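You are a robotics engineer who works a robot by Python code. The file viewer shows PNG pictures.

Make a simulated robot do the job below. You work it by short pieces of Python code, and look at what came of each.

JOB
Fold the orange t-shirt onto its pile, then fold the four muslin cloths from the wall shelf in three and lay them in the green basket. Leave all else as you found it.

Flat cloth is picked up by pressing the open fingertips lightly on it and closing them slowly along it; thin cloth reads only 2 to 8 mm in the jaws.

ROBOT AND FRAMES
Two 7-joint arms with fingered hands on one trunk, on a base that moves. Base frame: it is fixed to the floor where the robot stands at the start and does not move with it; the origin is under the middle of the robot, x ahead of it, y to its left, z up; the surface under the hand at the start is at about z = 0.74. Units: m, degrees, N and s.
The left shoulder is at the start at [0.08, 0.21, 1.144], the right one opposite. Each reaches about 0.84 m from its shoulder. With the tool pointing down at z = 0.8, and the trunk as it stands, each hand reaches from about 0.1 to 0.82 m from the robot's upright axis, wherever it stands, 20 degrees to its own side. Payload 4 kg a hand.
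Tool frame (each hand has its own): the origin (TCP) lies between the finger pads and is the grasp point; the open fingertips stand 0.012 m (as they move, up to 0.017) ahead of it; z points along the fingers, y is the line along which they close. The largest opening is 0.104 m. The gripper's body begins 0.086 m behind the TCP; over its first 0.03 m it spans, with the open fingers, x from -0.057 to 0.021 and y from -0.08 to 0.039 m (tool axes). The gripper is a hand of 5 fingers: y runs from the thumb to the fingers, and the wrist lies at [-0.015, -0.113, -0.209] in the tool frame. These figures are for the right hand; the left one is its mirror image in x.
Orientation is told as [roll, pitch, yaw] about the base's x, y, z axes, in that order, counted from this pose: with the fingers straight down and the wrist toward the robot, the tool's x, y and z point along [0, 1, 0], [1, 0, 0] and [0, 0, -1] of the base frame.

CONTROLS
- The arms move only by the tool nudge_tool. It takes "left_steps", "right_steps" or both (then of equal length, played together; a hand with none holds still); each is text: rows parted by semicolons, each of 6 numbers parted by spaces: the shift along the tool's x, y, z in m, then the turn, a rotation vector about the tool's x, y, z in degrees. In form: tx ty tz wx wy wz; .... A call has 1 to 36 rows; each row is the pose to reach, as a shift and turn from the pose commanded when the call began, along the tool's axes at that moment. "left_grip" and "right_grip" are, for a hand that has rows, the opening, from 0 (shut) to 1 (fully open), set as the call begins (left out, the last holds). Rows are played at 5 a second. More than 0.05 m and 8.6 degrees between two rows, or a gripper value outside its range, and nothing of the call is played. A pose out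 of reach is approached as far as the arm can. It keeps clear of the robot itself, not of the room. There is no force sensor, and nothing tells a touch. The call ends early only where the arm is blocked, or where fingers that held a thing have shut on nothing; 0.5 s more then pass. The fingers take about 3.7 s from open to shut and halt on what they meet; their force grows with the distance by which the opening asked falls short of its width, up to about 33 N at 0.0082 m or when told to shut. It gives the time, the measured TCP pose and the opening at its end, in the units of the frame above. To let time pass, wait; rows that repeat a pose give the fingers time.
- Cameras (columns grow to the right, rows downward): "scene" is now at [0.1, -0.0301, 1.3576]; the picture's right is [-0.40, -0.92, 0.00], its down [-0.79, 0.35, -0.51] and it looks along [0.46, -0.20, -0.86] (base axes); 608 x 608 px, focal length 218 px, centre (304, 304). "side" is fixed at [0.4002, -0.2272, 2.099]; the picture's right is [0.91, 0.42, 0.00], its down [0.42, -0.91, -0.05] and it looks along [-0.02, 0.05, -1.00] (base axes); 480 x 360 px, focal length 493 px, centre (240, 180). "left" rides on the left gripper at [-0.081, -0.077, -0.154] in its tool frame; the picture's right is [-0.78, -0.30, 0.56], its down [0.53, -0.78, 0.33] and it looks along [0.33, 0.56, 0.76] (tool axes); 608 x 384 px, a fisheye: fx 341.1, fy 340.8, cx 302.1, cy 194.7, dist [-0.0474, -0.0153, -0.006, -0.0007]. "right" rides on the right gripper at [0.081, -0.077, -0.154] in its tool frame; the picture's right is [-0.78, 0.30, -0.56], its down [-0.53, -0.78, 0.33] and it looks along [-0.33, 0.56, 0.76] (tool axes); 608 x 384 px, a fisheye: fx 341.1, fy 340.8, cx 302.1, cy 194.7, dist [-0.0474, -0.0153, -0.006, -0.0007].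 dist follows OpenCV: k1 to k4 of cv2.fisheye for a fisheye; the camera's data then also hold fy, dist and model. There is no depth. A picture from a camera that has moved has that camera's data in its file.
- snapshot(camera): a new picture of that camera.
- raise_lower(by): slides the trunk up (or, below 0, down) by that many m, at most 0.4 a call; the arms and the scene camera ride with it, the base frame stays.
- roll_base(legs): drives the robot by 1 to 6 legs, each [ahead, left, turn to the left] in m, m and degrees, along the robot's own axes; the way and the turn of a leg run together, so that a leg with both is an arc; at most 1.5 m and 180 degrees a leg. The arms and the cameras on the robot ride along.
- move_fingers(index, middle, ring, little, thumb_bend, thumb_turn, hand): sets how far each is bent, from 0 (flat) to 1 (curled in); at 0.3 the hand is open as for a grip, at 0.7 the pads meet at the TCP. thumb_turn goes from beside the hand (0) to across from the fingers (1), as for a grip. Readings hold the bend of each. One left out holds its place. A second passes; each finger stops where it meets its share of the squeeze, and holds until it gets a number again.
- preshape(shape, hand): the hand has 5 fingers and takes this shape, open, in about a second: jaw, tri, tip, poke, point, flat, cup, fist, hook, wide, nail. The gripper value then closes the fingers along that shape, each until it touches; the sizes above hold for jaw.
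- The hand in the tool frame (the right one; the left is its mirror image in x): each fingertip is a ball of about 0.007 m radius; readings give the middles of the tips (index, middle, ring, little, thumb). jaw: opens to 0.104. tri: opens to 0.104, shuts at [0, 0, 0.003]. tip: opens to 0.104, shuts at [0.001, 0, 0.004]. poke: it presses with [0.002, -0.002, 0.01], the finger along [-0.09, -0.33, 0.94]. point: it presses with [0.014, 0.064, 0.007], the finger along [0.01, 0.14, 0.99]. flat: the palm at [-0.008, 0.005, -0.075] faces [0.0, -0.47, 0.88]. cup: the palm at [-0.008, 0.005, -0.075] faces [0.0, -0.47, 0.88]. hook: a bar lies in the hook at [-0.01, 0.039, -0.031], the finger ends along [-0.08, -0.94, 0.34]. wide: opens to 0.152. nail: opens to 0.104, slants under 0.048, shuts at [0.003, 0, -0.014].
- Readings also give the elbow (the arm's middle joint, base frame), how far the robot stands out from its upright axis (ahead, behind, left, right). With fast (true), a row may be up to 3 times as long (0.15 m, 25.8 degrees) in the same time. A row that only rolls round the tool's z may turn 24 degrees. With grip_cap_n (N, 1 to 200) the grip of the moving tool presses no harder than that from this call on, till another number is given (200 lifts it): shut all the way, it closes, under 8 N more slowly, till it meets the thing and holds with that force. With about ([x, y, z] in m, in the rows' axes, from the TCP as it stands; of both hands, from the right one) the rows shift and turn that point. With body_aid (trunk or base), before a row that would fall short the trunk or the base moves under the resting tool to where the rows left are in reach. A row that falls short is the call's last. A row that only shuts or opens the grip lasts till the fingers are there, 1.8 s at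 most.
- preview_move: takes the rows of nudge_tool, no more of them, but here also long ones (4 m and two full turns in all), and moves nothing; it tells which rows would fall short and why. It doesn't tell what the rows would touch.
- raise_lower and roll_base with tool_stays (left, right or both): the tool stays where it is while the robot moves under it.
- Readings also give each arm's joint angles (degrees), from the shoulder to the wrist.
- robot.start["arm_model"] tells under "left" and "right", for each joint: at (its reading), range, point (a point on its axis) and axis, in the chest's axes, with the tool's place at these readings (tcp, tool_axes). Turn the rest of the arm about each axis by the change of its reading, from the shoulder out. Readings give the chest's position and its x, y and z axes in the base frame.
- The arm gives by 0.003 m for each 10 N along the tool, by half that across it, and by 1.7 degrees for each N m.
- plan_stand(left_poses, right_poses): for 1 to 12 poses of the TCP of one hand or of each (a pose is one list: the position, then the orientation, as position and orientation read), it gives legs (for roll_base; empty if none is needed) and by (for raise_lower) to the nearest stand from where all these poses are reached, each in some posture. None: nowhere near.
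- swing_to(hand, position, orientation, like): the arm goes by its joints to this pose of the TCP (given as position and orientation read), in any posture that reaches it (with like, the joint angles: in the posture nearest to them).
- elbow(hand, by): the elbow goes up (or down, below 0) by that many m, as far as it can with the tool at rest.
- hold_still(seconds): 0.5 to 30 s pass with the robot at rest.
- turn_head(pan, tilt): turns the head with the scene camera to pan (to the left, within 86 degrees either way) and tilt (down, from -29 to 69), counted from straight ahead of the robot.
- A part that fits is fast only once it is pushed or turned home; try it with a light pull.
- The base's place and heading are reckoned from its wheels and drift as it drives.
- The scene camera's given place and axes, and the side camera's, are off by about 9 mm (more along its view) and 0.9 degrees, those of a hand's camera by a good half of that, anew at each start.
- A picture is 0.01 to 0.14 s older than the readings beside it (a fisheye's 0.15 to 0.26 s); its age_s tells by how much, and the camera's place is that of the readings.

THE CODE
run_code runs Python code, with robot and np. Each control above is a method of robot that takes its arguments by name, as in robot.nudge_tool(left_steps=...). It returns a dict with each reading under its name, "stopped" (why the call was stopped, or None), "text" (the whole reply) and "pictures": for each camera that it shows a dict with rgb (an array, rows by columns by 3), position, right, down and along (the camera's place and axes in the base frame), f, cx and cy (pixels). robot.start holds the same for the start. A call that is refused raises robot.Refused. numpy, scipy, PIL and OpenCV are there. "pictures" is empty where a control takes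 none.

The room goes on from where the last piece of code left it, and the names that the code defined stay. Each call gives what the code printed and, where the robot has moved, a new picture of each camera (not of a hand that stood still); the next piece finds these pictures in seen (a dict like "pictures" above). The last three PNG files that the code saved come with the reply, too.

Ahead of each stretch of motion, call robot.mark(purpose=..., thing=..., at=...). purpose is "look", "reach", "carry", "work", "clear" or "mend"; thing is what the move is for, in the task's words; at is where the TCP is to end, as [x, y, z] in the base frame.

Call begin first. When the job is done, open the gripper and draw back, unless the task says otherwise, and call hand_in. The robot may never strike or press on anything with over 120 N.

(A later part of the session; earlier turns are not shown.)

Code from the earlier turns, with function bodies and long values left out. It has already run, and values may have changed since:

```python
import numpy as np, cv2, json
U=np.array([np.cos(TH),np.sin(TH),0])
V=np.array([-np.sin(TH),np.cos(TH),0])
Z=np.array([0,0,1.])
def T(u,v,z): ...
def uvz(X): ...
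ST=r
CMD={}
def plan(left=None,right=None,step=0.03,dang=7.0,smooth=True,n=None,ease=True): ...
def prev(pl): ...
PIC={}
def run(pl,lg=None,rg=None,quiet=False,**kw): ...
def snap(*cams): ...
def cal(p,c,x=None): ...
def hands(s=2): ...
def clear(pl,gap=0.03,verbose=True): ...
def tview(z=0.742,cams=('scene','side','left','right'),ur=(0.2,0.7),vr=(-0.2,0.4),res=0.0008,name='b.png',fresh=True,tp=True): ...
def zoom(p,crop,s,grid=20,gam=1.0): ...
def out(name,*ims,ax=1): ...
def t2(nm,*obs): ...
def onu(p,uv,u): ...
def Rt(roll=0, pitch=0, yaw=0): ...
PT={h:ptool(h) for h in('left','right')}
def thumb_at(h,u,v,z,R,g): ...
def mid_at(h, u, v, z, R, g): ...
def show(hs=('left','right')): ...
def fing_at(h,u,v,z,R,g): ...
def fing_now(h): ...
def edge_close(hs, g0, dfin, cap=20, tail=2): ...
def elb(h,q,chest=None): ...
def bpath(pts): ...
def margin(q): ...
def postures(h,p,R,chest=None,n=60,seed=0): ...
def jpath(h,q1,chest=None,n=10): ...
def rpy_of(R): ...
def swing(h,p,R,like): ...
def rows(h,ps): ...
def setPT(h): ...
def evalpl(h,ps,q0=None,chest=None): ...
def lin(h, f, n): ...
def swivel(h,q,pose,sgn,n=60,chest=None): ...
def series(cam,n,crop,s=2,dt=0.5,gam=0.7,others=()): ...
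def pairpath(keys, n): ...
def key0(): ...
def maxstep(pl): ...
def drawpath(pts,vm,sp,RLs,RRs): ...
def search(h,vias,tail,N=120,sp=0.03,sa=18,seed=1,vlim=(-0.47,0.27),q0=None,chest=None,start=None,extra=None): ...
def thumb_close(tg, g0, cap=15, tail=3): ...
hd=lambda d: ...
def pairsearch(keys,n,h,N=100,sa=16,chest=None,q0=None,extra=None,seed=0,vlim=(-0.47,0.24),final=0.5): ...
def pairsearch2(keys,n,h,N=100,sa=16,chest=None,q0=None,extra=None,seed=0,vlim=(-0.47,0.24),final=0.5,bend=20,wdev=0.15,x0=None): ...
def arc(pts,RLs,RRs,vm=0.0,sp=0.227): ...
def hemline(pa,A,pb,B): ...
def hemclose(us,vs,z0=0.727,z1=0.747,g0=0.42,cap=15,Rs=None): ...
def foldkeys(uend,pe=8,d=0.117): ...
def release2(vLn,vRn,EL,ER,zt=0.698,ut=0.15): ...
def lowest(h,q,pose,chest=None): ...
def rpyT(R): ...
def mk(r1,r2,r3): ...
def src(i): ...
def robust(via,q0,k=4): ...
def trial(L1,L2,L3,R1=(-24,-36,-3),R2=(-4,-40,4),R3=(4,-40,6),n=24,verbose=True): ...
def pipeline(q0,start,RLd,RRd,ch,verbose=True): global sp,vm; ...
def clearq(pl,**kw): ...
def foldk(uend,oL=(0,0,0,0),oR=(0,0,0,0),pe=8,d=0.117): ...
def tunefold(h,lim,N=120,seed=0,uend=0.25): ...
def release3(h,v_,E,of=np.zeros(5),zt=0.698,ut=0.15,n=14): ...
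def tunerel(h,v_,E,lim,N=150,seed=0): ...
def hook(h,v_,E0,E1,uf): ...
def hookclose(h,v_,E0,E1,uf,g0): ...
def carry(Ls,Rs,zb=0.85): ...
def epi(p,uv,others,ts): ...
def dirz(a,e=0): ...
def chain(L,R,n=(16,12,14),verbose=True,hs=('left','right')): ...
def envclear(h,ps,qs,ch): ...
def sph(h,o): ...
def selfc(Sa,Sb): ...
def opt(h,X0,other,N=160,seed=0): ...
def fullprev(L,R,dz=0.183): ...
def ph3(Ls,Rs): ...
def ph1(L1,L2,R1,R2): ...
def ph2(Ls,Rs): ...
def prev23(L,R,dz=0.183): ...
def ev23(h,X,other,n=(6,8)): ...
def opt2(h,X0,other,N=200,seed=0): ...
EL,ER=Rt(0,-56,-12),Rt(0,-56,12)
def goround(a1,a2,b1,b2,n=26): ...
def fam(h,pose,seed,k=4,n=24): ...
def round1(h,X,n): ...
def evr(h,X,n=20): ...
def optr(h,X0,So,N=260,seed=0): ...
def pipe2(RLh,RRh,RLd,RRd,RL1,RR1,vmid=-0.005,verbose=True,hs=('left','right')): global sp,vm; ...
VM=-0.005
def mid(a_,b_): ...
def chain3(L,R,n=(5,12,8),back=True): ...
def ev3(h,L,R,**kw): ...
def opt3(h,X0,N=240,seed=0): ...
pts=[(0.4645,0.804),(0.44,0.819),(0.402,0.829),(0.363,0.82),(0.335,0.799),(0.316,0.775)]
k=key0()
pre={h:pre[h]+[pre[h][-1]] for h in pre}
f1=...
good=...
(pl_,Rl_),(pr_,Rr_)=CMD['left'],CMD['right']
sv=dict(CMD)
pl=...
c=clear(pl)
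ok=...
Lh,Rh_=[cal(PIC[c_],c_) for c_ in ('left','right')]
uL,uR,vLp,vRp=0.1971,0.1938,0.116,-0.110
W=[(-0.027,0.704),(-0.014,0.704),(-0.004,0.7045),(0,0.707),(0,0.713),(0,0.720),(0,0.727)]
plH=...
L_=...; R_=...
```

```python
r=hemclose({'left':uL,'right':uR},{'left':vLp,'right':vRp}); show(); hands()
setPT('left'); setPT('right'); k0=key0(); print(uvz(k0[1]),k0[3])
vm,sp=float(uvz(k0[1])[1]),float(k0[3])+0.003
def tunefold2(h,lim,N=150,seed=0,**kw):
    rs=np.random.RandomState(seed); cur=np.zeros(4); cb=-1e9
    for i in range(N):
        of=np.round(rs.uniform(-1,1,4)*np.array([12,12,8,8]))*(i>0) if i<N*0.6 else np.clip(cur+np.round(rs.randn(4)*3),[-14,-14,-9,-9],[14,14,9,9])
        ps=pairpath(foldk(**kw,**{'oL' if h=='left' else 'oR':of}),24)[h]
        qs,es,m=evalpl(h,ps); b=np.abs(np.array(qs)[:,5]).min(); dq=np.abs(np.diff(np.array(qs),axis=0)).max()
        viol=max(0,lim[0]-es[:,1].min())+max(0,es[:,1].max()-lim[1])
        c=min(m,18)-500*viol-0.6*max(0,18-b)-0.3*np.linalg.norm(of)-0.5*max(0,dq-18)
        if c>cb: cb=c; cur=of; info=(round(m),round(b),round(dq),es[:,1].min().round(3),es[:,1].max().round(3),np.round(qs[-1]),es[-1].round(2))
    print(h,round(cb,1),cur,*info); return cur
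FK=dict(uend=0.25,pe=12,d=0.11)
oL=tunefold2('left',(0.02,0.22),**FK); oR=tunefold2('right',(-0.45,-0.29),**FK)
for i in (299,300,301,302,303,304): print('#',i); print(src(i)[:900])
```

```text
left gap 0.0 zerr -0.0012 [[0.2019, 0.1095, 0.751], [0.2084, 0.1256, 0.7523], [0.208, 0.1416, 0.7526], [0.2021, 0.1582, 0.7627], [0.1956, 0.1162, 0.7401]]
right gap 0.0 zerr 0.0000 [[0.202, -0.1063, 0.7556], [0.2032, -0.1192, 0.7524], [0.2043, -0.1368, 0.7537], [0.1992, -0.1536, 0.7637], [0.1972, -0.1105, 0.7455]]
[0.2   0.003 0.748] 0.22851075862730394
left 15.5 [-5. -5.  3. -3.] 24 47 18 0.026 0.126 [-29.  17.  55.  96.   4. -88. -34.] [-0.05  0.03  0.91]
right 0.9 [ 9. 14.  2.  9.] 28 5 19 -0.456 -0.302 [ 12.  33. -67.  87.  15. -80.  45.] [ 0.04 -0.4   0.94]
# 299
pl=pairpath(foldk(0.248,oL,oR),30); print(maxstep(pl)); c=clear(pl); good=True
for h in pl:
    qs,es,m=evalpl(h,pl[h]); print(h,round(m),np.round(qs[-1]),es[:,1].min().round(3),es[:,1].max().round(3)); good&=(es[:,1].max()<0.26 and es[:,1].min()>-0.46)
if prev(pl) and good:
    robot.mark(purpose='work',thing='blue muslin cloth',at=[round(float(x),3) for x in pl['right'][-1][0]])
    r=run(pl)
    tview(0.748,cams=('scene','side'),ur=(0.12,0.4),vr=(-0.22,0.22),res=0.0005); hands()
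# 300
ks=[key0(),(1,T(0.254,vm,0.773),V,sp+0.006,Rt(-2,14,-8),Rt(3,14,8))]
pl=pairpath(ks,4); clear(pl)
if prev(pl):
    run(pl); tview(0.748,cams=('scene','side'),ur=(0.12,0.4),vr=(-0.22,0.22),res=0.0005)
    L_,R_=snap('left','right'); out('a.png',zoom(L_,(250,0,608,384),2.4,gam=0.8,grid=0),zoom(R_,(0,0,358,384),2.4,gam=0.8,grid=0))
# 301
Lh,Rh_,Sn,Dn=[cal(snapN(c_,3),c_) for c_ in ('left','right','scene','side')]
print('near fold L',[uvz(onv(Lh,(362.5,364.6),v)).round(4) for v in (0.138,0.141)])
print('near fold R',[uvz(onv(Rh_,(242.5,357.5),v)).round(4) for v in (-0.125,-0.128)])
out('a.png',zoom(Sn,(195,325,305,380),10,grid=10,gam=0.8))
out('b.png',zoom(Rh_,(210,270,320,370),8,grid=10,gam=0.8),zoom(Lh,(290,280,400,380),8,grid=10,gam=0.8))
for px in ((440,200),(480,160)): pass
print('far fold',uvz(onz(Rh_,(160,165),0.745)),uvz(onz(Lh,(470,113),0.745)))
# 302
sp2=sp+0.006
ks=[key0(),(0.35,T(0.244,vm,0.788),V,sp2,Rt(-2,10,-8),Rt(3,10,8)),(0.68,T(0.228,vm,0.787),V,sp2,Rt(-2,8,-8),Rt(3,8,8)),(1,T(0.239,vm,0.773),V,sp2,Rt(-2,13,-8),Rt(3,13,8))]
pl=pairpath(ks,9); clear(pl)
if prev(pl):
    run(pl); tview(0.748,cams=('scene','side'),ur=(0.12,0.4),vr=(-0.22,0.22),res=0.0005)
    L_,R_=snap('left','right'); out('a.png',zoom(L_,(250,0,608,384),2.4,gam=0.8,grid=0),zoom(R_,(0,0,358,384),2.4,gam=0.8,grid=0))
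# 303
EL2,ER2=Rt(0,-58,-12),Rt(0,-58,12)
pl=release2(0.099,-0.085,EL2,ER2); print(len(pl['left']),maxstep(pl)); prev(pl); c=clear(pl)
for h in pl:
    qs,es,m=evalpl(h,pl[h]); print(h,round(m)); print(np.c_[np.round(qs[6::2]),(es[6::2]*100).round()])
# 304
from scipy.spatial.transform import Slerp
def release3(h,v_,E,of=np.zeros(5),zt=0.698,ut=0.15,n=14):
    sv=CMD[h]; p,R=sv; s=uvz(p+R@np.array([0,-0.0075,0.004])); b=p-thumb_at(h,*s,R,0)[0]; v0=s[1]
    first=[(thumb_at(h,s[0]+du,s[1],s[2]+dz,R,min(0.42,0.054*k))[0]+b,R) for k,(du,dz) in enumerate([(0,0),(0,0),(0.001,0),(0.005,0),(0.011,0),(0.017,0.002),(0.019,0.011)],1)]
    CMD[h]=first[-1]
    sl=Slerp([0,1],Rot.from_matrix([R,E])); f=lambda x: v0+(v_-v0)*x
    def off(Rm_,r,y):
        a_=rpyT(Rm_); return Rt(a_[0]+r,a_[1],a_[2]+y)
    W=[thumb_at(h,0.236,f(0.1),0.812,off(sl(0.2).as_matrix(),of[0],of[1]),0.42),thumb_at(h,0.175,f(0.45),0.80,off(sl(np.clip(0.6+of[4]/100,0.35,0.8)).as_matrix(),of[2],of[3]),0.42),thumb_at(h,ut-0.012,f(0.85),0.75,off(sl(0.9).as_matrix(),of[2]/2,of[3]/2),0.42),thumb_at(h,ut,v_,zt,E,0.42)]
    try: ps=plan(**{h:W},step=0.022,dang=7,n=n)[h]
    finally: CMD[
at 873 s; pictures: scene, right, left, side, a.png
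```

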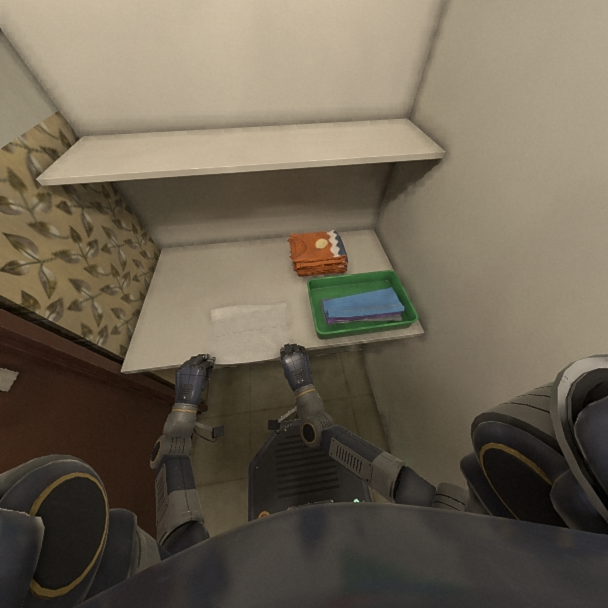

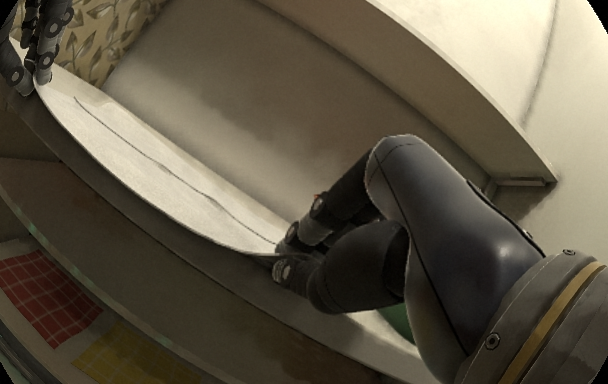

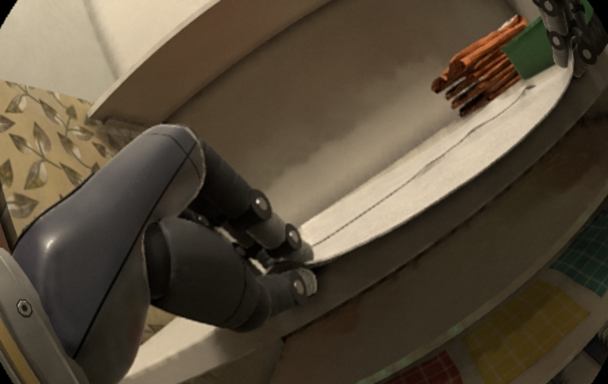

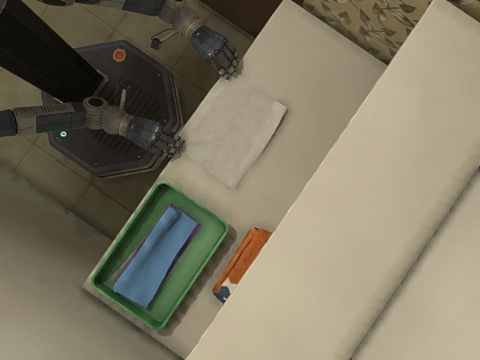

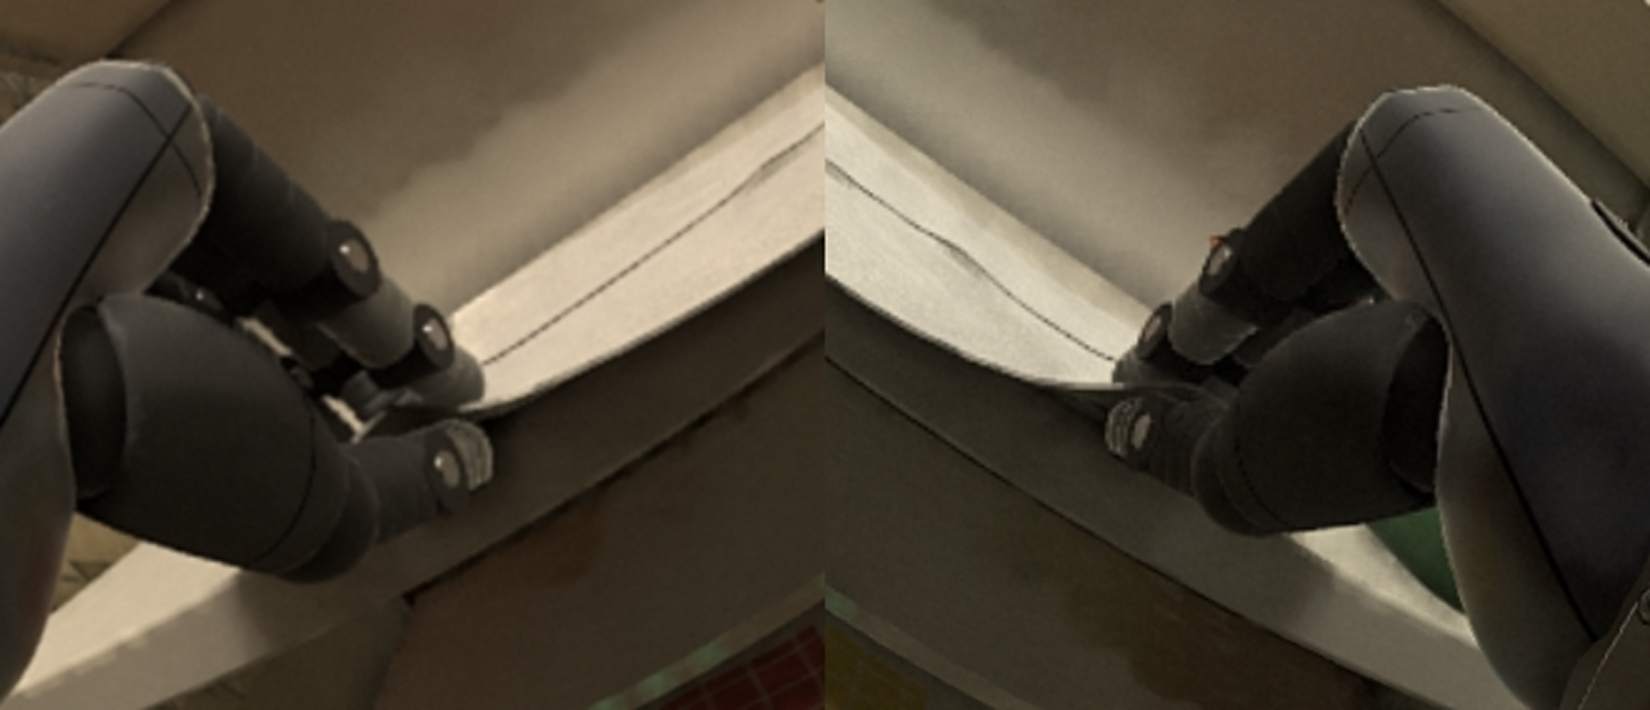

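```python
def foldk2(XL_,XR_,uend=0.25,pe=12,d=0.11):
    ks=foldkeys(uend,pe,d); o=[ks[0]]
    Wb=np.array([[0,0,0],[0.1,0,0],[0.6,0,0],[1,0,0],[0.7,0.3,0],[0.3,0.7,0],[0,1,0],[0,0.6,0.4],[0,0.2,0.8],[0,0,1]])
    for k,w in zip(ks[1:],Wb[1:]):
        k=list(k)
        for j,X in ((4,XL_),(5,XR_)):
            k[j]=Rt(*(rpyT(k[j])+w@X))
        o.append(tuple(k))
    return o
Z3=np.zeros((3,3))
def evf(h,X,q0=None,n=24):
    ps=pairpath(foldk2(*((X,Z3) if h=='left' else (Z3,X))),n)[h]
    qs,es,m=evalpl(h,ps,q0); Q=np.array(qs); return Q,es,m,np.abs(Q[:,5]).min(),np.abs(np.diff(Q,axis=0)).max(),maxstep({h:ps})[0][1]
def optf(h,lim,N=260,seed=0):
    rs=np.random.RandomState(seed); cur=Z3.copy(); cb=-1e9; mx=np.array([[16,10,16],[16,12,16],[8,0,9]])
    for i in range(N):
        X=np.round(rs.uniform(-1,1,(3,3))*mx)*(i>0) if i<N*0.45 else np.clip(cur+np.round(rs.randn(3,3)*3.5*(rs.rand(3,3)<0.6)),-mx,mx)
        Q,es,m,b,dq,an=evf(h,X)
        viol=max(0,lim[0]-es[:,1].min())+max(0,es[:,1].max()-lim[1])
        c=min(m,18)-500*viol-0.25*np.linalg.norm(X)-0.7*max(0,dq-14)-2*max(0,an-10)
        if c>cb: cb=c; cur=X; info=(round(m),round(b),round(dq),an,es[:,1].min().round(3),es[:,1].max().round(3),np.round(Q[-1]),es[-1].round(2))
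    print(h,round(cb,1),cur.astype(int).tolist(),*info); return cur
c1=optf('right',(-0.43,-0.29),seed=0); c2=optf('right',(-0.43,-0.29),seed=5)
q=np.array(ST['right_joint angles'])
for X in (c1,c2):
    for sg in (1,-1):
        q_=swivel('right',q,CMD['right'],sg,1)[0]; Q,es,m,b,dq,an=evf('right',X,q_,30); print(sg,round(m),round(b),round(dq),es[:,1].min().round(3),es[:,1].max().round(3),np.round(Q[-1]))
```

```text
right -16.7 [[-16, -8, -13], [12, -9, 9], [-8, 0, -8]] 2 28 29 9.1 -0.417 -0.29 [ -32.   25.  -12.   80.  162.   92. -138.] [-0.02 -0.29  0.92]
right -16.8 [[-16, -6, -15], [12, -8, 8], [-8, 0, -9]] 1 30 28 8.9 -0.411 -0.294 [ -29.   25.  -16.   79.  163.   92. -136.] [-0.01 -0.29  0.92]
1 -2 21 40 -0.394 -0.293 [ -24.   26.  -23.   80.  166.   92. -134.]
-1 4 31 29 -0.43 -0.281 [ -37.   24.   -5.   80.  160.   91. -140.]
1 -5 22 37 -0.385 -0.285 [ -20.   27.  -29.   79.  169.   93. -132.]
-1 5 35 34 -0.434 -0.277 [ -39.   25.   -3.   79.  159.   91. -139.]
at 873 s; pictures: none, as the robot has not moved
```

```python
def optf2(h,X0,lim,N=200,seed=0):
    rs=np.random.RandomState(seed); cur=np.array(X0,float); cb=-1e9; mx=np.array([[18,10,18],[18,12,20],[8,0,10]])
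    for i in range(N):
        X=np.clip(cur+np.round(rs.randn(3,3)*(5 if i<N*0.5 else 2.5)*(rs.rand(3,3)<0.5))*(i>0),-mx,mx)
        Q,es,m,b,dq,an=evf(h,X)
        viol=max(0,lim[0]-es[:,1].min())+max(0,es[:,1].max()-lim[1])
        c=min(m,18)-400*viol-0.15*np.linalg.norm(X)-0.7*max(0,dq-14)-2*max(0,an-10)
        if c>cb: cb=c; cur=X; info=(round(m),round(b),round(dq),an,es[:,1].min().round(3),es[:,1].max().round(3),np.round(Q[-1]),es[-1].round(2))
    print(h,round(cb,1),cur.astype(int).tolist(),*info); return cur
c1=optf2('right',[[9,0,14],[8,0,15],[2,0,9]],(-0.435,-0.28),seed=0); c2=optf2('right',[[4,0,8],[4,0,12],[2,0,9]],(-0.435,-0.28),seed=1)
for X in (c1,c2):
    for sg in (0,1,-1):
        q_=swivel('right',q,CMD['right'],sg,1)[0] if sg else q; Q,es,m,b,dq,an=evf('right',X,q_,30); print(sg,round(m),round(b),round(dq),es[:,1].min().round(3),es[:,1].max().round(3),np.round(Q[-1]))
```

```text
right 13.4 [[11, 8, 10], [14, 1, 20], [7, 0, 4]] 26 5 14 6.4 -0.434 -0.306 [ 11.  27. -58.  88.  11. -80.  45.] [ 0.01 -0.38  0.92]
right 13.6 [[9, 4, 10], [16, 0, 20], [1, 0, 2]] 27 1 14 7.3 -0.434 -0.322 [  2.  27. -51.  86.   4. -84.  45.] [ 0.01 -0.36  0.92]
0 26 3 10 -0.434 -0.309 [  9.  26. -56.  88.  10. -80.  44.]
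1 26 3 10 -0.428 -0.32 [  6.  24. -51.  88.   8. -80.  42.]
-1 26 4 12 -0.439 -0.297 [ 12.  28. -61.  88.  12. -79.  46.]
0 27 1 11 -0.435 -0.325 [  0.  26. -49.  86.   3. -85.  44.]
1 27 1 11 -0.429 -0.334 [ -3.  25. -44.  86.   1. -85.  42.]
-1 27 1 12 -0.44 -0.314 [  3.  28. -54.  86.   5. -84.  46.]
at 873 s; pictures: none, as the robot has not moved
```

```python
XLf=np.array([[-5,0,-5],[-1,0,-4],[4,0,-3]],float); XRf=c2+np.array([[0,0,0],[0,0,0],[1,0,3]])
pl=pairpath(foldk2(XLf,XRf),30); print(maxstep(pl)); c=clear(pl,gap=0); good=True
for h in pl:
    qs,es,m=evalpl(h,pl[h]); print(h,round(m),np.round(qs[-1]),es[:,1].min().round(3),es[:,1].max().round(3)); good&=(es[:,1].max()<0.26 and es[:,1].min()>-0.46 and m>10)
print([uvz(p+R_0@PT['right']).round(3).tolist() for p,R_0 in pl['right'][22:]])
if prev(pl) and good:
    robot.mark(purpose='work',thing='white muslin cloth',at=[round(float(x),3) for x in pl['right'][-1][0]])
    r=run({h:pl[h][:26] for h in pl})
    tview(0.748,cams=('scene','side'),ur=(0.1,0.36),vr=(-0.2,0.2),res=0.0005)
    L_,R_=snap('left','right'); out('a.png',zoom(L_,(250,0,608,384),2.4,gam=0.8,grid=20),zoom(R_,(0,0,358,384),2.4,gam=0.8,grid=20))
```

```text
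[(np.float64(0.017), np.float64(4.7)), (np.float64(0.017), np.float64(5.6))]
left end q [-23.  14.  45.  96.   6. -87. -31.] joint margin 23 (j2,row 14)
right end q [  1.  25. -48.  87.   5. -83.  40.] joint margin 27 (j2,row 13)
{'self': (0.043, 'cam', 'cam', 29)}
left 23 [-23.  14.  45.  96.   6. -87. -31.] 0.03 0.108
right 27 [  1.  25. -48.  87.   5. -83.  40.] -0.435 -0.325
[[0.204, -0.113, 0.821], [0.214, -0.113, 0.817], [0.222, -0.113, 0.811], [0.229, -0.113, 0.803], [0.235, -0.113, 0.796], [0.241, -0.113, 0.789], [0.246, -0.113, 0.783], [0.25, -0.113, 0.777]]
preview 30 rows: every row is in reach
t 879.0 stopped None chest z 1.1967
left pos [0.253 0.074 0.807] err mm [-0.1 -0.1 -0.4] rpy [-4.5, 3.0, -21.6] gap 0.0 elbow uvz [-0.111  0.063  0.896] q [-23.3, 3.1, 45.1, 108.4, 19.2, -83.6, -29.8]
right pos [ 0.211 -0.149  0.808] err mm [ 0.8 -0.7 -0.1] rpy [6.7, 2.9, 4.6] gap 0.0 elbow uvz [-0.061 -0.363  0.901] q [5.7, 12.6, -45.7, 100.9, -1.1, -76.5, 29.7]
at 879 s; pictures: scene, right, left, side, b.png, a.png
```

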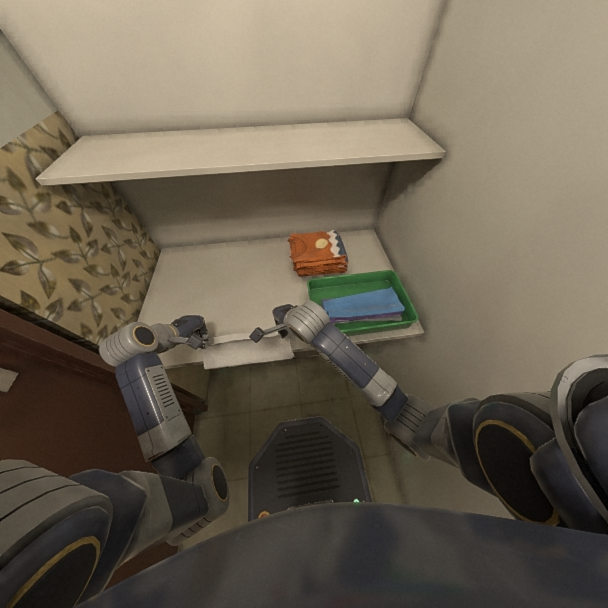

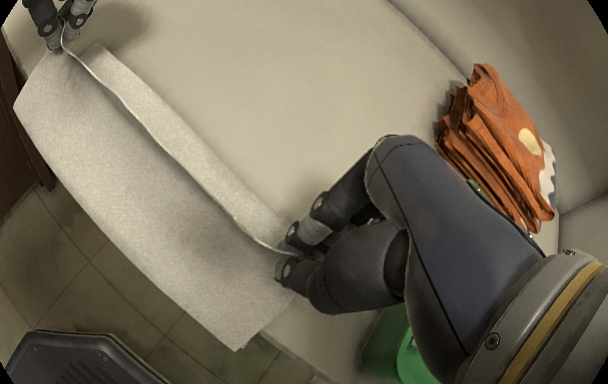

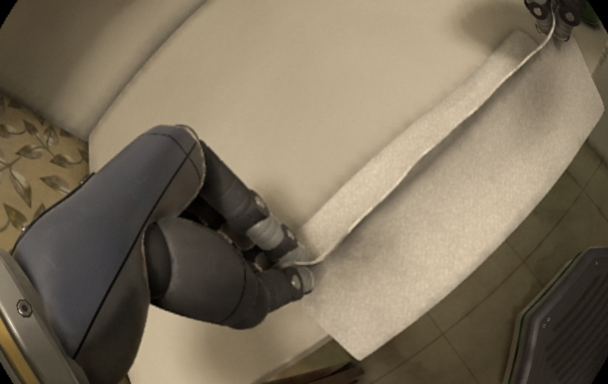

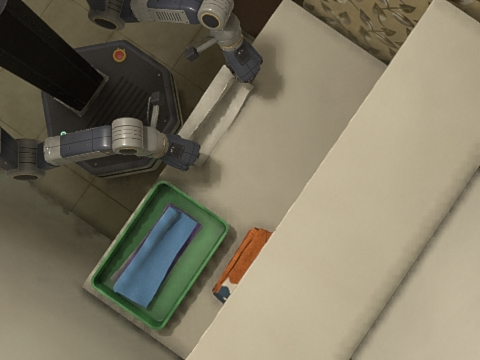

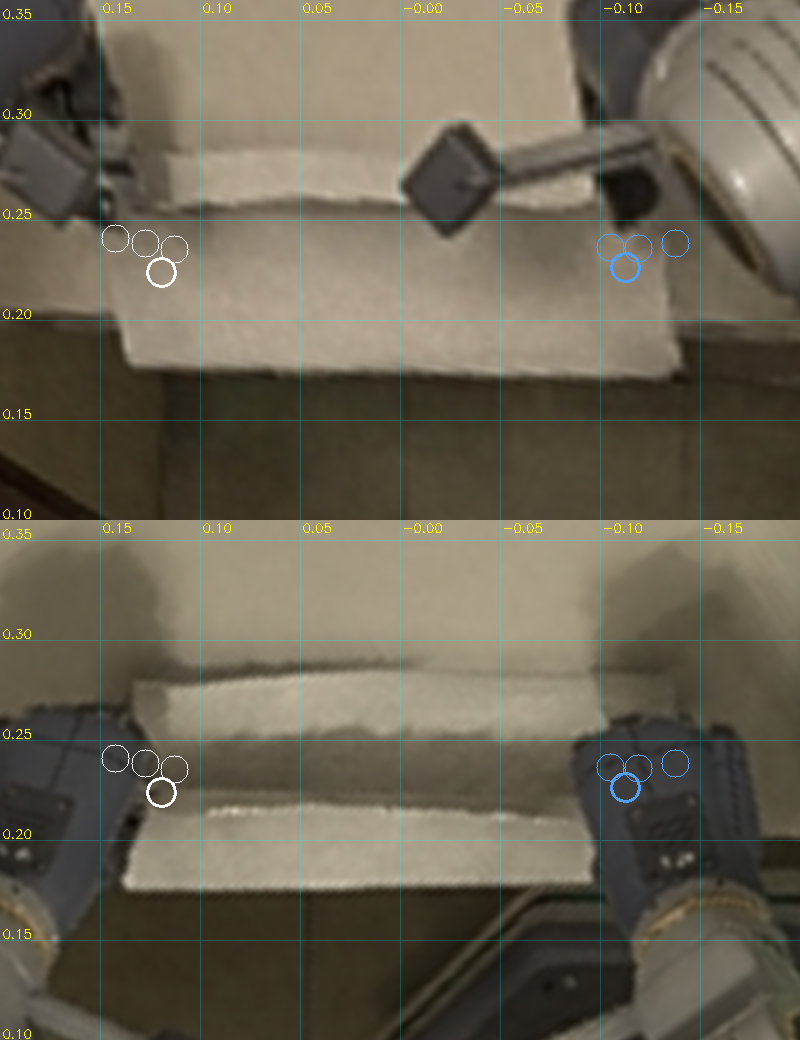

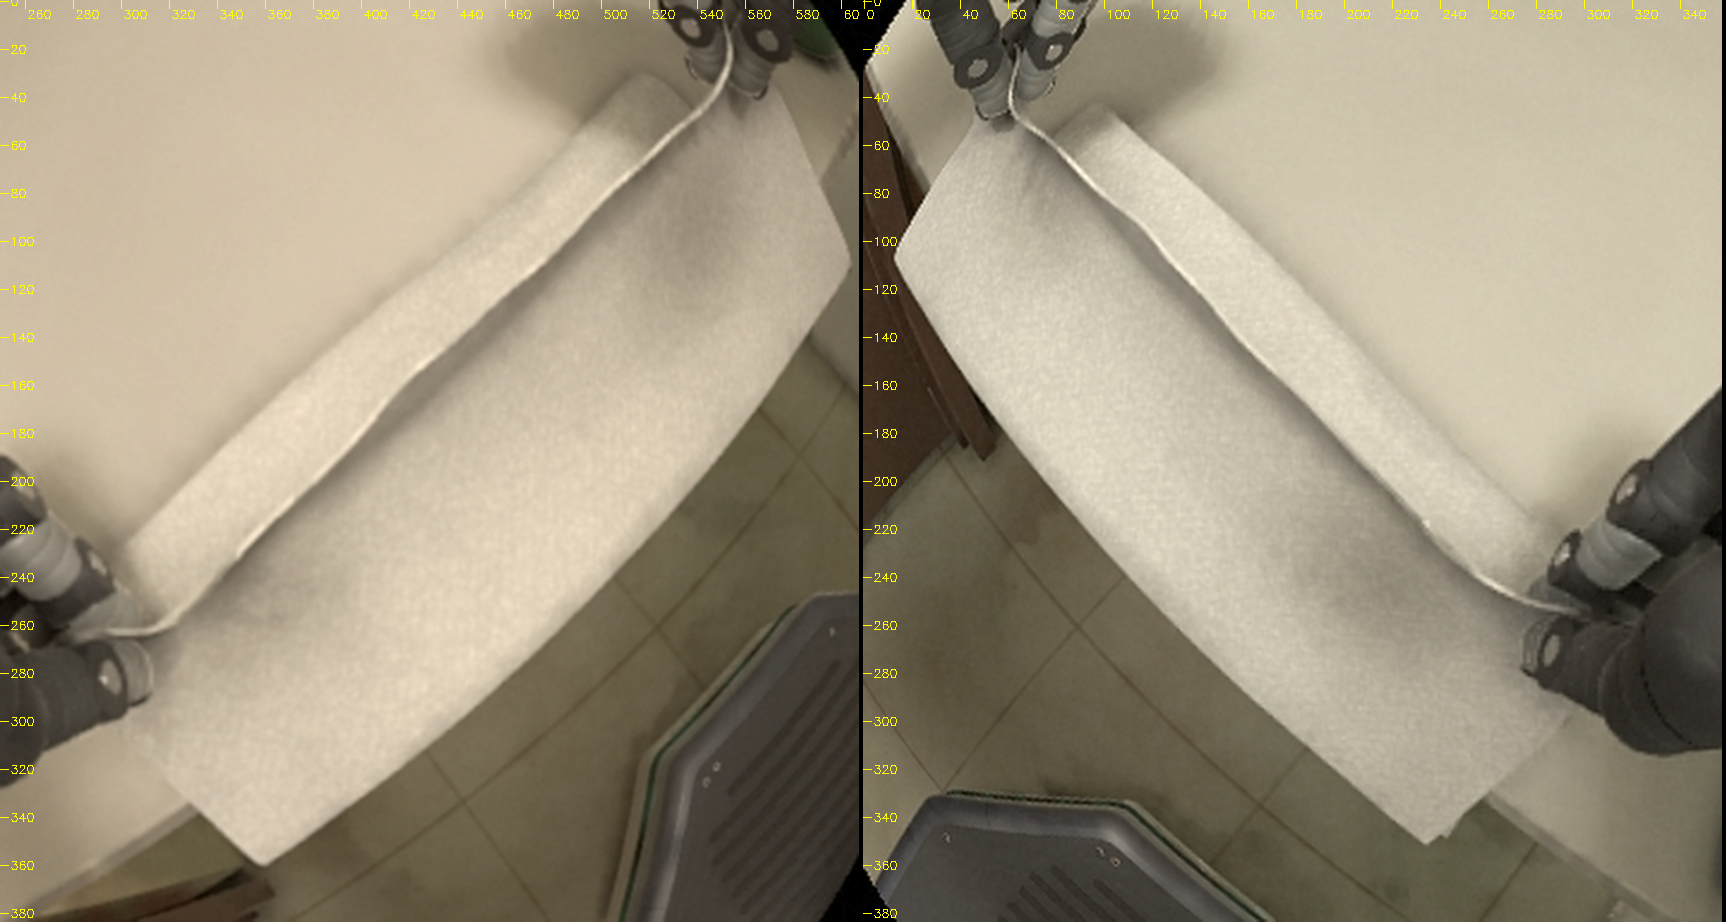

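```python
ks=[key0(),(0.5,T(0.245,vm,0.788),V,sp+0.001,Rt(-4,8,-11),Rt(4,8,10)),(1,T(0.257,vm,0.773),V,sp+0.002,Rt(-3,13,-10),Rt(3,13,8))]
pl=pairpath(ks,5); c=clear(pl,gap=0)
if prev(pl):
    run(pl); tview(0.748,cams=('scene','side'),ur=(0.1,0.36),vr=(-0.2,0.2),res=0.0005)
    L_,R_=snap('left','right'); out('a.png',zoom(L_,(250,0,608,384),2.4,gam=0.8,grid=20),zoom(R_,(0,0,358,384),2.4,gam=0.8,grid=20))
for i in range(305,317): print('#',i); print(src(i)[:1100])
```

```text
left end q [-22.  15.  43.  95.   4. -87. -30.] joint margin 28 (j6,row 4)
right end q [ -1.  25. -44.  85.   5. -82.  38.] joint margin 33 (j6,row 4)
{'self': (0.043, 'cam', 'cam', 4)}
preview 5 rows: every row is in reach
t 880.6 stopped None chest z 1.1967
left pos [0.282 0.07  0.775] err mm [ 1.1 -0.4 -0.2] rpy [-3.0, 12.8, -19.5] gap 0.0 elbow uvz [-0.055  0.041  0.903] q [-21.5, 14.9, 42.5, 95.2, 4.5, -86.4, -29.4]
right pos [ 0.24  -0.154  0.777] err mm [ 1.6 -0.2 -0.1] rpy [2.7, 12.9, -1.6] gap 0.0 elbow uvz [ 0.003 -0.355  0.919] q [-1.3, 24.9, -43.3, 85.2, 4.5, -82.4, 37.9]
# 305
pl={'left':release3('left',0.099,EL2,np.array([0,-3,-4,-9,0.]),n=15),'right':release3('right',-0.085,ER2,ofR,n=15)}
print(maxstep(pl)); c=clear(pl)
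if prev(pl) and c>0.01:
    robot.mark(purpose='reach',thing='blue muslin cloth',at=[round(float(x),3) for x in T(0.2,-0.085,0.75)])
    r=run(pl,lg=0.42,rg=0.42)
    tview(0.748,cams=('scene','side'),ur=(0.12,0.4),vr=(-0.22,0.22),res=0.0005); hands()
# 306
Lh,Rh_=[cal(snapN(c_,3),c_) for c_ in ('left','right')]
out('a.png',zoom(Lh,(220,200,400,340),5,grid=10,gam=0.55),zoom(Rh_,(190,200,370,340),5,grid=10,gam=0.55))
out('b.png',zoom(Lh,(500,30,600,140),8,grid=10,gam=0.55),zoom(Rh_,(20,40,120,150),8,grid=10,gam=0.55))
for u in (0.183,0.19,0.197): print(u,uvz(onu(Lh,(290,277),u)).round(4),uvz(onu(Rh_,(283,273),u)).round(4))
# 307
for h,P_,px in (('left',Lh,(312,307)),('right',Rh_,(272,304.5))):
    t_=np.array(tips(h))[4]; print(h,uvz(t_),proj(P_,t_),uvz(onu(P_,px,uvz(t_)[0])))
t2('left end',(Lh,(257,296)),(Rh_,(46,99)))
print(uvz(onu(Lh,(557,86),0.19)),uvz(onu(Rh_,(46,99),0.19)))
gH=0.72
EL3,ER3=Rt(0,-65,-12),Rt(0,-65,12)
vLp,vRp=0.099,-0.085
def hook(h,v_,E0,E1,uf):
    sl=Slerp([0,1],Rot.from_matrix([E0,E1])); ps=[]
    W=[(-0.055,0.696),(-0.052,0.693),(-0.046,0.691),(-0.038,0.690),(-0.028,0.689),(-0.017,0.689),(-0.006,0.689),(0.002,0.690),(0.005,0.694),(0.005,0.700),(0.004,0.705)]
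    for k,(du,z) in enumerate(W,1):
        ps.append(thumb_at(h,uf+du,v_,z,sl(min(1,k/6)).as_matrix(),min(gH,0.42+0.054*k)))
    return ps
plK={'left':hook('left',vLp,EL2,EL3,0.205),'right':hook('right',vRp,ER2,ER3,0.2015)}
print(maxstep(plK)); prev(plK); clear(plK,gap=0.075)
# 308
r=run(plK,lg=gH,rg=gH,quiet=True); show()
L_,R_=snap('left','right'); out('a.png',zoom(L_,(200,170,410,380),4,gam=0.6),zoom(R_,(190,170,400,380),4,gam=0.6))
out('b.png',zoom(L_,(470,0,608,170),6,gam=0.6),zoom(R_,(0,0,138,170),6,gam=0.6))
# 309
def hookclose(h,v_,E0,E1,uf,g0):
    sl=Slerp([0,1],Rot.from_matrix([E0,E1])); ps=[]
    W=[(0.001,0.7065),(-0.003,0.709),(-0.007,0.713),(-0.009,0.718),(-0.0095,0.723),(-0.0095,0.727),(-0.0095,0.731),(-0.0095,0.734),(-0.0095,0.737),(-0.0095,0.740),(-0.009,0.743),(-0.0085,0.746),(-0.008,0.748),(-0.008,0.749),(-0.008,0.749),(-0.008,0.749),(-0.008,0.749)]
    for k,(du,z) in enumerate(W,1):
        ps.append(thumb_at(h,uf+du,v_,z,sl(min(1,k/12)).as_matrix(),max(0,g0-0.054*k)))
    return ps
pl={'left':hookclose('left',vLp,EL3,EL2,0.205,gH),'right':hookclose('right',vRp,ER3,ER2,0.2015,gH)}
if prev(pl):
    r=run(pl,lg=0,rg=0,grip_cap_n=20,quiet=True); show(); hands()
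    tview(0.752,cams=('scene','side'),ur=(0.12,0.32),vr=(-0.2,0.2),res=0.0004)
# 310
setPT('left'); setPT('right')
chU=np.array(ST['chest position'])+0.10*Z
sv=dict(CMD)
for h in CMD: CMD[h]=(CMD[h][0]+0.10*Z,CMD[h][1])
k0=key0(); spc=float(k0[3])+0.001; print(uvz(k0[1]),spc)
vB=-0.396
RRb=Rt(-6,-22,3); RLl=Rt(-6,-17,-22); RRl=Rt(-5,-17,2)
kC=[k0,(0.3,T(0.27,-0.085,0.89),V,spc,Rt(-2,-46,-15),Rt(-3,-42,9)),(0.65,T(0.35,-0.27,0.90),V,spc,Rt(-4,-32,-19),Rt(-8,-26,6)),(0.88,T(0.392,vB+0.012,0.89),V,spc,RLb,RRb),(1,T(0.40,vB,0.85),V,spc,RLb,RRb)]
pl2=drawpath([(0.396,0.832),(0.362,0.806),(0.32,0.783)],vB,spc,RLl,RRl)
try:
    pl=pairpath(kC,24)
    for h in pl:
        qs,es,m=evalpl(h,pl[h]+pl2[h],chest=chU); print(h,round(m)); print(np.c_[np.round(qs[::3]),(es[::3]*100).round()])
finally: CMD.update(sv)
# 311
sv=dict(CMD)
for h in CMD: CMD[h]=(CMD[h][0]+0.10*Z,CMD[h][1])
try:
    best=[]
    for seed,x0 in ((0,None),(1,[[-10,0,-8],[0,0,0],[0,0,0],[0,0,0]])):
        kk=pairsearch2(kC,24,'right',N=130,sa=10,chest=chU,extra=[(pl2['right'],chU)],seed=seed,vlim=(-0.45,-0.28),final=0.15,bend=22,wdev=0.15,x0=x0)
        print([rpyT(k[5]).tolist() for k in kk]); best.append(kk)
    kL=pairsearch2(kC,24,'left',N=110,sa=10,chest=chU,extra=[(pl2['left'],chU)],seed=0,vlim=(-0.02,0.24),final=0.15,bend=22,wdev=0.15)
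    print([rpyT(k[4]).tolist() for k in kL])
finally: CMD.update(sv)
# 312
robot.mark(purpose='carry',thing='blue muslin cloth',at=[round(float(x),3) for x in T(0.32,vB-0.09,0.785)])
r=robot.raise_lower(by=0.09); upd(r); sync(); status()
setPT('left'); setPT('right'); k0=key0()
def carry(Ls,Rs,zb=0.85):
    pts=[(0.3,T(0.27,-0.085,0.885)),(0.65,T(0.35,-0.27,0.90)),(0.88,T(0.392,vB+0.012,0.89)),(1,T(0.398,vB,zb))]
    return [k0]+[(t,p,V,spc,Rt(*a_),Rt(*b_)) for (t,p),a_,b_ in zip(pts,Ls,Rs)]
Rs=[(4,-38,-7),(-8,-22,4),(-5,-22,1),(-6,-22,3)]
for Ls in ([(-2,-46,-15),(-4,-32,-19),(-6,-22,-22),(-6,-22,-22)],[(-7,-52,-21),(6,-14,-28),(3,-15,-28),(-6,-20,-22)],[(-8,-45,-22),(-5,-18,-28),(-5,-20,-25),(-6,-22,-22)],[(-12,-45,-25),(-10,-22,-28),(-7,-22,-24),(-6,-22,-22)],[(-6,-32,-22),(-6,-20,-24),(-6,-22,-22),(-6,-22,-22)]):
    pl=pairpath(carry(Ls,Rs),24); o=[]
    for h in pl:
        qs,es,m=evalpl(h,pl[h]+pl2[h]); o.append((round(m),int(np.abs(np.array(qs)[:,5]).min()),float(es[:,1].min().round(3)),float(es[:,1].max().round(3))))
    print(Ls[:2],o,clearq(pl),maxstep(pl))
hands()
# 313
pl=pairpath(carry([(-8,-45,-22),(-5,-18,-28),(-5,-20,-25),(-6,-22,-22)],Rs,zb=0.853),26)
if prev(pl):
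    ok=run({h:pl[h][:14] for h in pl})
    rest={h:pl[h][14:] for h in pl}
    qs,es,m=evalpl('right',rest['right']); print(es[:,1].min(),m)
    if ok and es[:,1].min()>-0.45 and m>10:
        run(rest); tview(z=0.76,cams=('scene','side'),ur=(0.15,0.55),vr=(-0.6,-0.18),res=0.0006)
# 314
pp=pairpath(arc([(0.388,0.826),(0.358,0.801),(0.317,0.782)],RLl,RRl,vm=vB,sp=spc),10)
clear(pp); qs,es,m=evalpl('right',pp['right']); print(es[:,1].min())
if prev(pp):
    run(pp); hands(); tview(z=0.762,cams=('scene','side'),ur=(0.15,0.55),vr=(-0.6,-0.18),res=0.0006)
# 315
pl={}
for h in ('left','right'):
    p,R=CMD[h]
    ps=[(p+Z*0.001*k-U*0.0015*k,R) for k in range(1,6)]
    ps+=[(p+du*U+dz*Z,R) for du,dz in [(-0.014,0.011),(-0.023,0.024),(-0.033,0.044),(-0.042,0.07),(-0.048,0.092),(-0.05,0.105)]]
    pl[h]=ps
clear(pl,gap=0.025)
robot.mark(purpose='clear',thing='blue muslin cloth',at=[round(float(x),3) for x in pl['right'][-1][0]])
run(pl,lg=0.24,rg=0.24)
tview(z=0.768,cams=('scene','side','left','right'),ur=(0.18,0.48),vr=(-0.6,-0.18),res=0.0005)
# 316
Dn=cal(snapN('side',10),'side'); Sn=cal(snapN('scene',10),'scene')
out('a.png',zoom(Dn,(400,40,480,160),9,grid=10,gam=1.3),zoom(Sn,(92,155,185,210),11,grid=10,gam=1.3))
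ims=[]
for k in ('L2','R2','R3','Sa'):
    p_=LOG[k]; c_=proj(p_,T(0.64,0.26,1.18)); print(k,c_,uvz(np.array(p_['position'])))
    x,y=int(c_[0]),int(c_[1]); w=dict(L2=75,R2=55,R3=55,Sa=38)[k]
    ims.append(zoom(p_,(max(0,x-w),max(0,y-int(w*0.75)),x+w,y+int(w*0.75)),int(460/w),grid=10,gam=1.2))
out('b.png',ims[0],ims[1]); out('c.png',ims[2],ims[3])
at 881 s; pictures: scene, right, left, side, b.png, a.png
```

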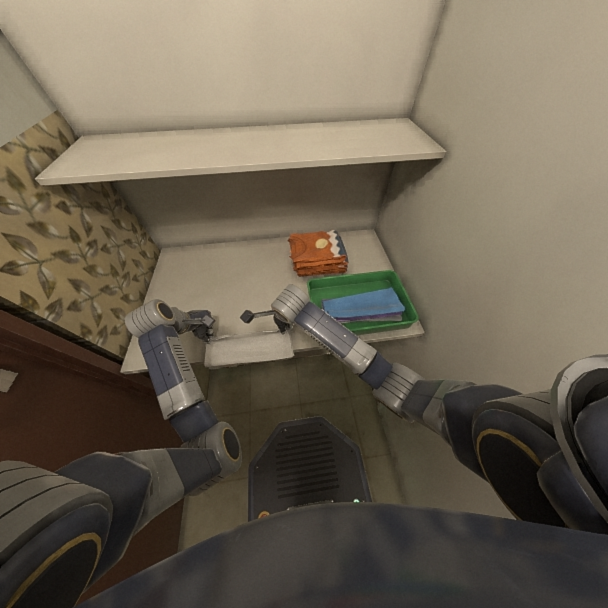

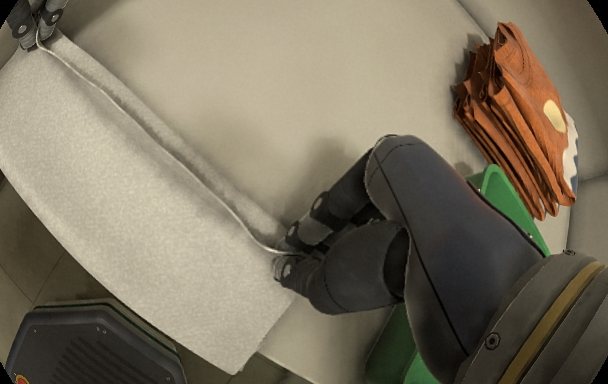

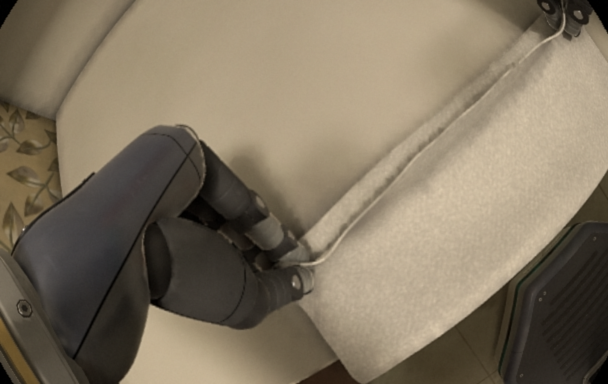

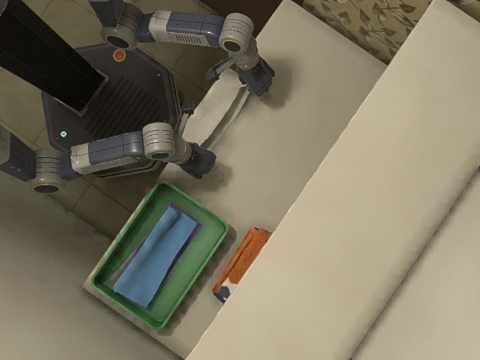

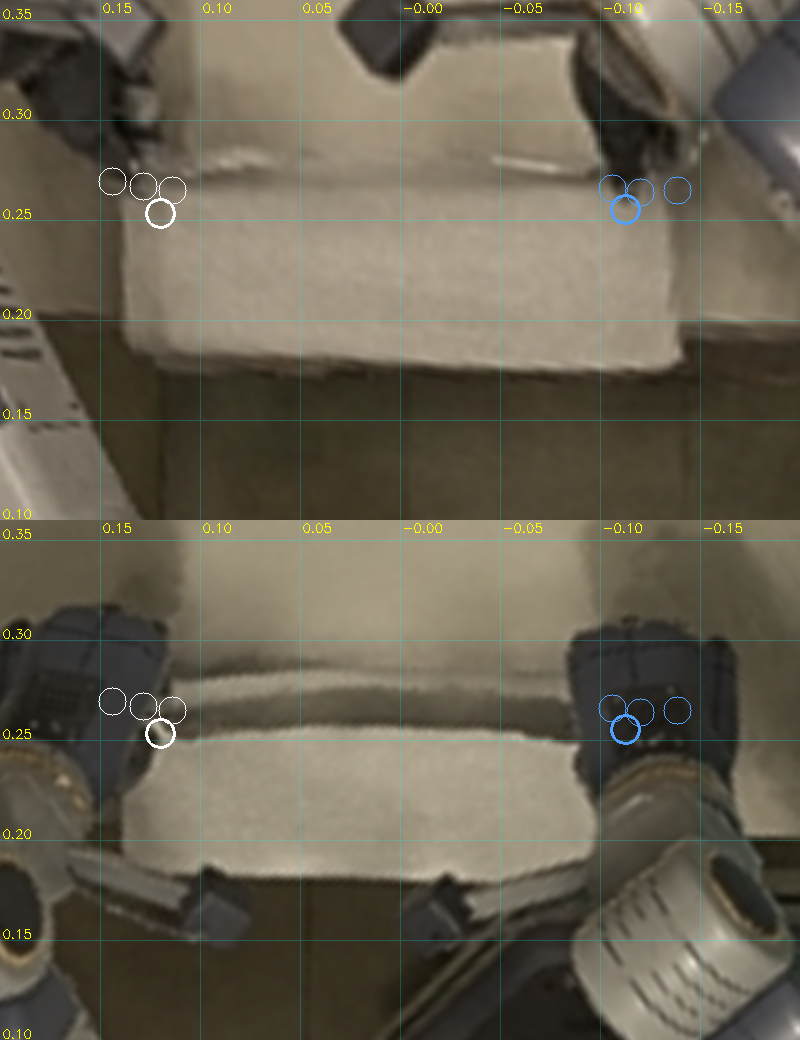

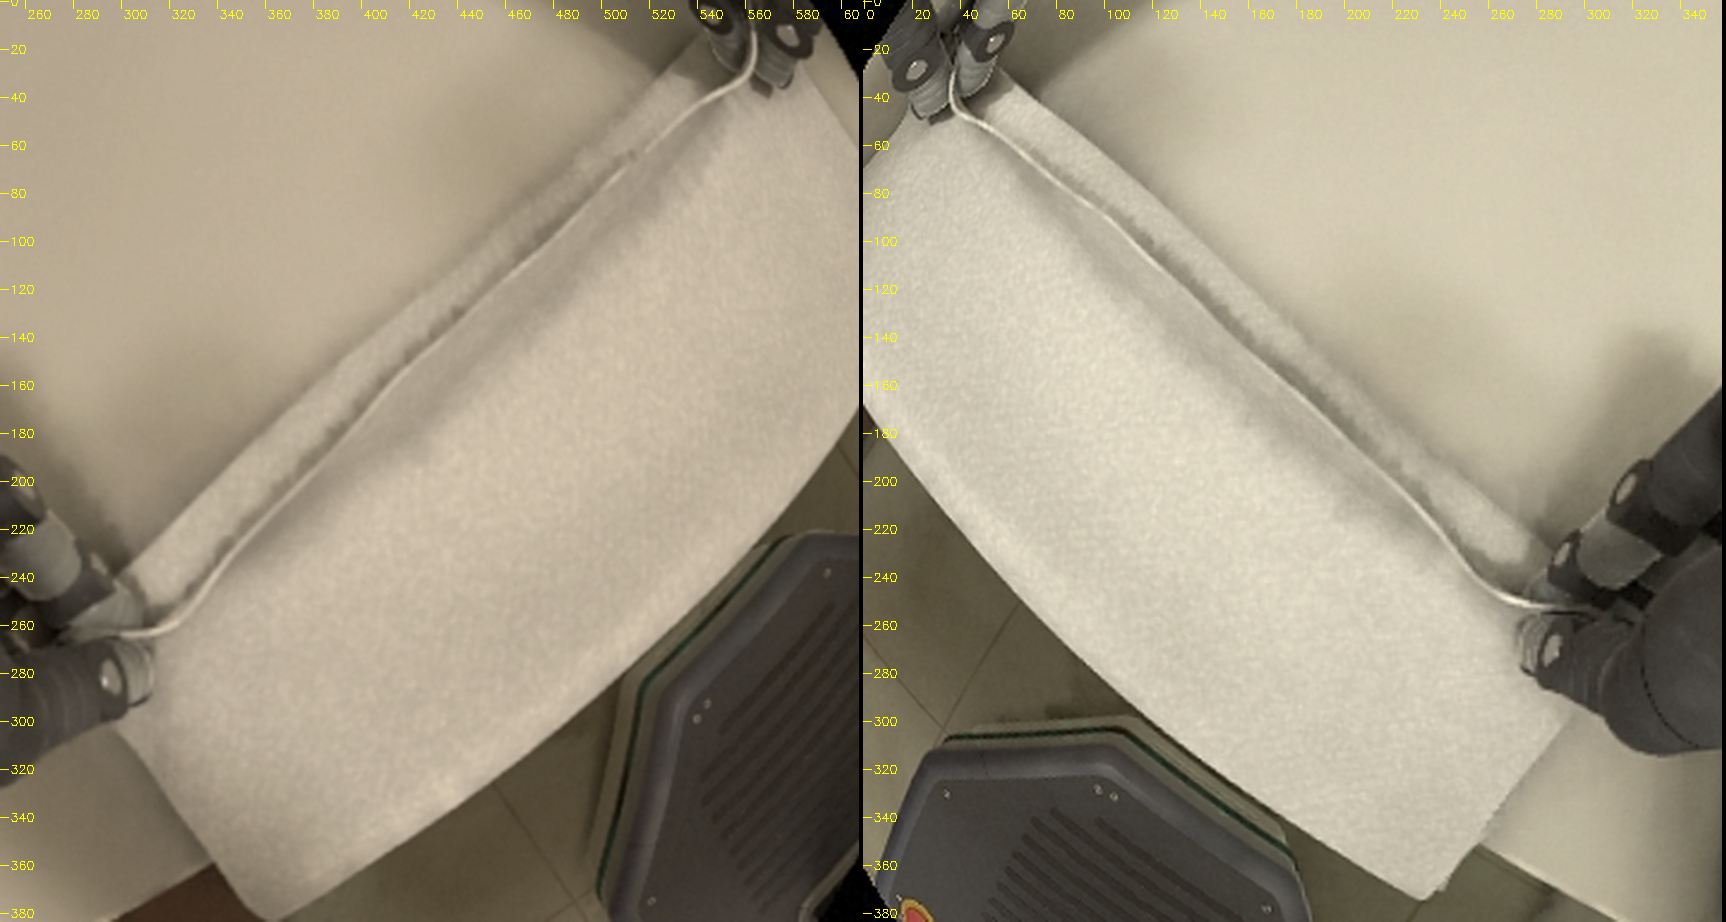

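```python
EL2,ER2=Rt(0,-58,-12),Rt(0,-58,12); vLp,vRp=0.096,-0.090
def tunerel2(h,v_,E,lim,N=150,seed=0):
    rs=np.random.RandomState(seed); cur=np.zeros(5); cb=-1e9; mx=np.array([12,14,18,20,18])
    for i in range(N):
        of=np.round(rs.uniform(-1,1,5)*mx)*(i>0) if i<N*0.55 else np.clip(cur+np.round(rs.randn(5)*3),-mx,mx)
        ps=release3(h,v_,E,of,n=15); qs,es,m=evalpl(h,ps); Q=np.array(qs); dq=np.abs(np.diff(Q,axis=0)).max()
        viol=max(0,lim[0]-es[:,1].min())+max(0,es[:,1].max()-lim[1])
        c=min(m,22)-500*viol-0.7*max(0,dq-15)-0.2*np.linalg.norm(of)-3*max(0,maxstep({h:ps})[0][1]-8.2)
        if c>cb: cb=c; cur=of; info=(round(m),round(np.abs(Q[:,5]).min()),round(dq),es[:,1].min().round(3),es[:,1].max().round(3),np.round(Q[-1]),es[-1].round(2))
    print(h,round(cb,1),cur,*info); return cur
ofL=tunerel2('left',vLp,EL2,(0.02,0.2)); ofR=tunerel2('right',vRp,ER2,(-0.43,-0.29))
pl={'left':release3('left',vLp,EL2,ofL,n=15),'right':release3('right',vRp,ER2,ofR,n=15)}
print(maxstep(pl)); c=clear(pl); prev(pl)
```

```text
left 17.7 [ -4.  -7. -12. -15.  -1.] 28 58 15 0.024 0.095 [  19.  -27.   13.   71.  133.  -66. -144.] [-0.25  0.02  0.94]
right 19.9 [-1.  0. -6. -7.  5.] 33 54 15 -0.384 -0.349 [ -20.  -11.  -41.   61. -127.  -65.  135.] [-0.17 -0.38  0.9 ]
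[(np.float64(0.019), np.float64(6.8)), (np.float64(0.023), np.float64(6.6))]
left end q [  19.  -27.   13.   71.  133.  -66. -144.] joint margin 28 (j7,row 21)
right end q [ -20.  -11.  -41.   61. -127.  -65.  135.] joint margin 33 (j6,row 0)
{'self': (0.037, 'cam', 'cam', 6)}
preview 22 rows: every row is in reach
at 881 s; pictures: scene, side
```

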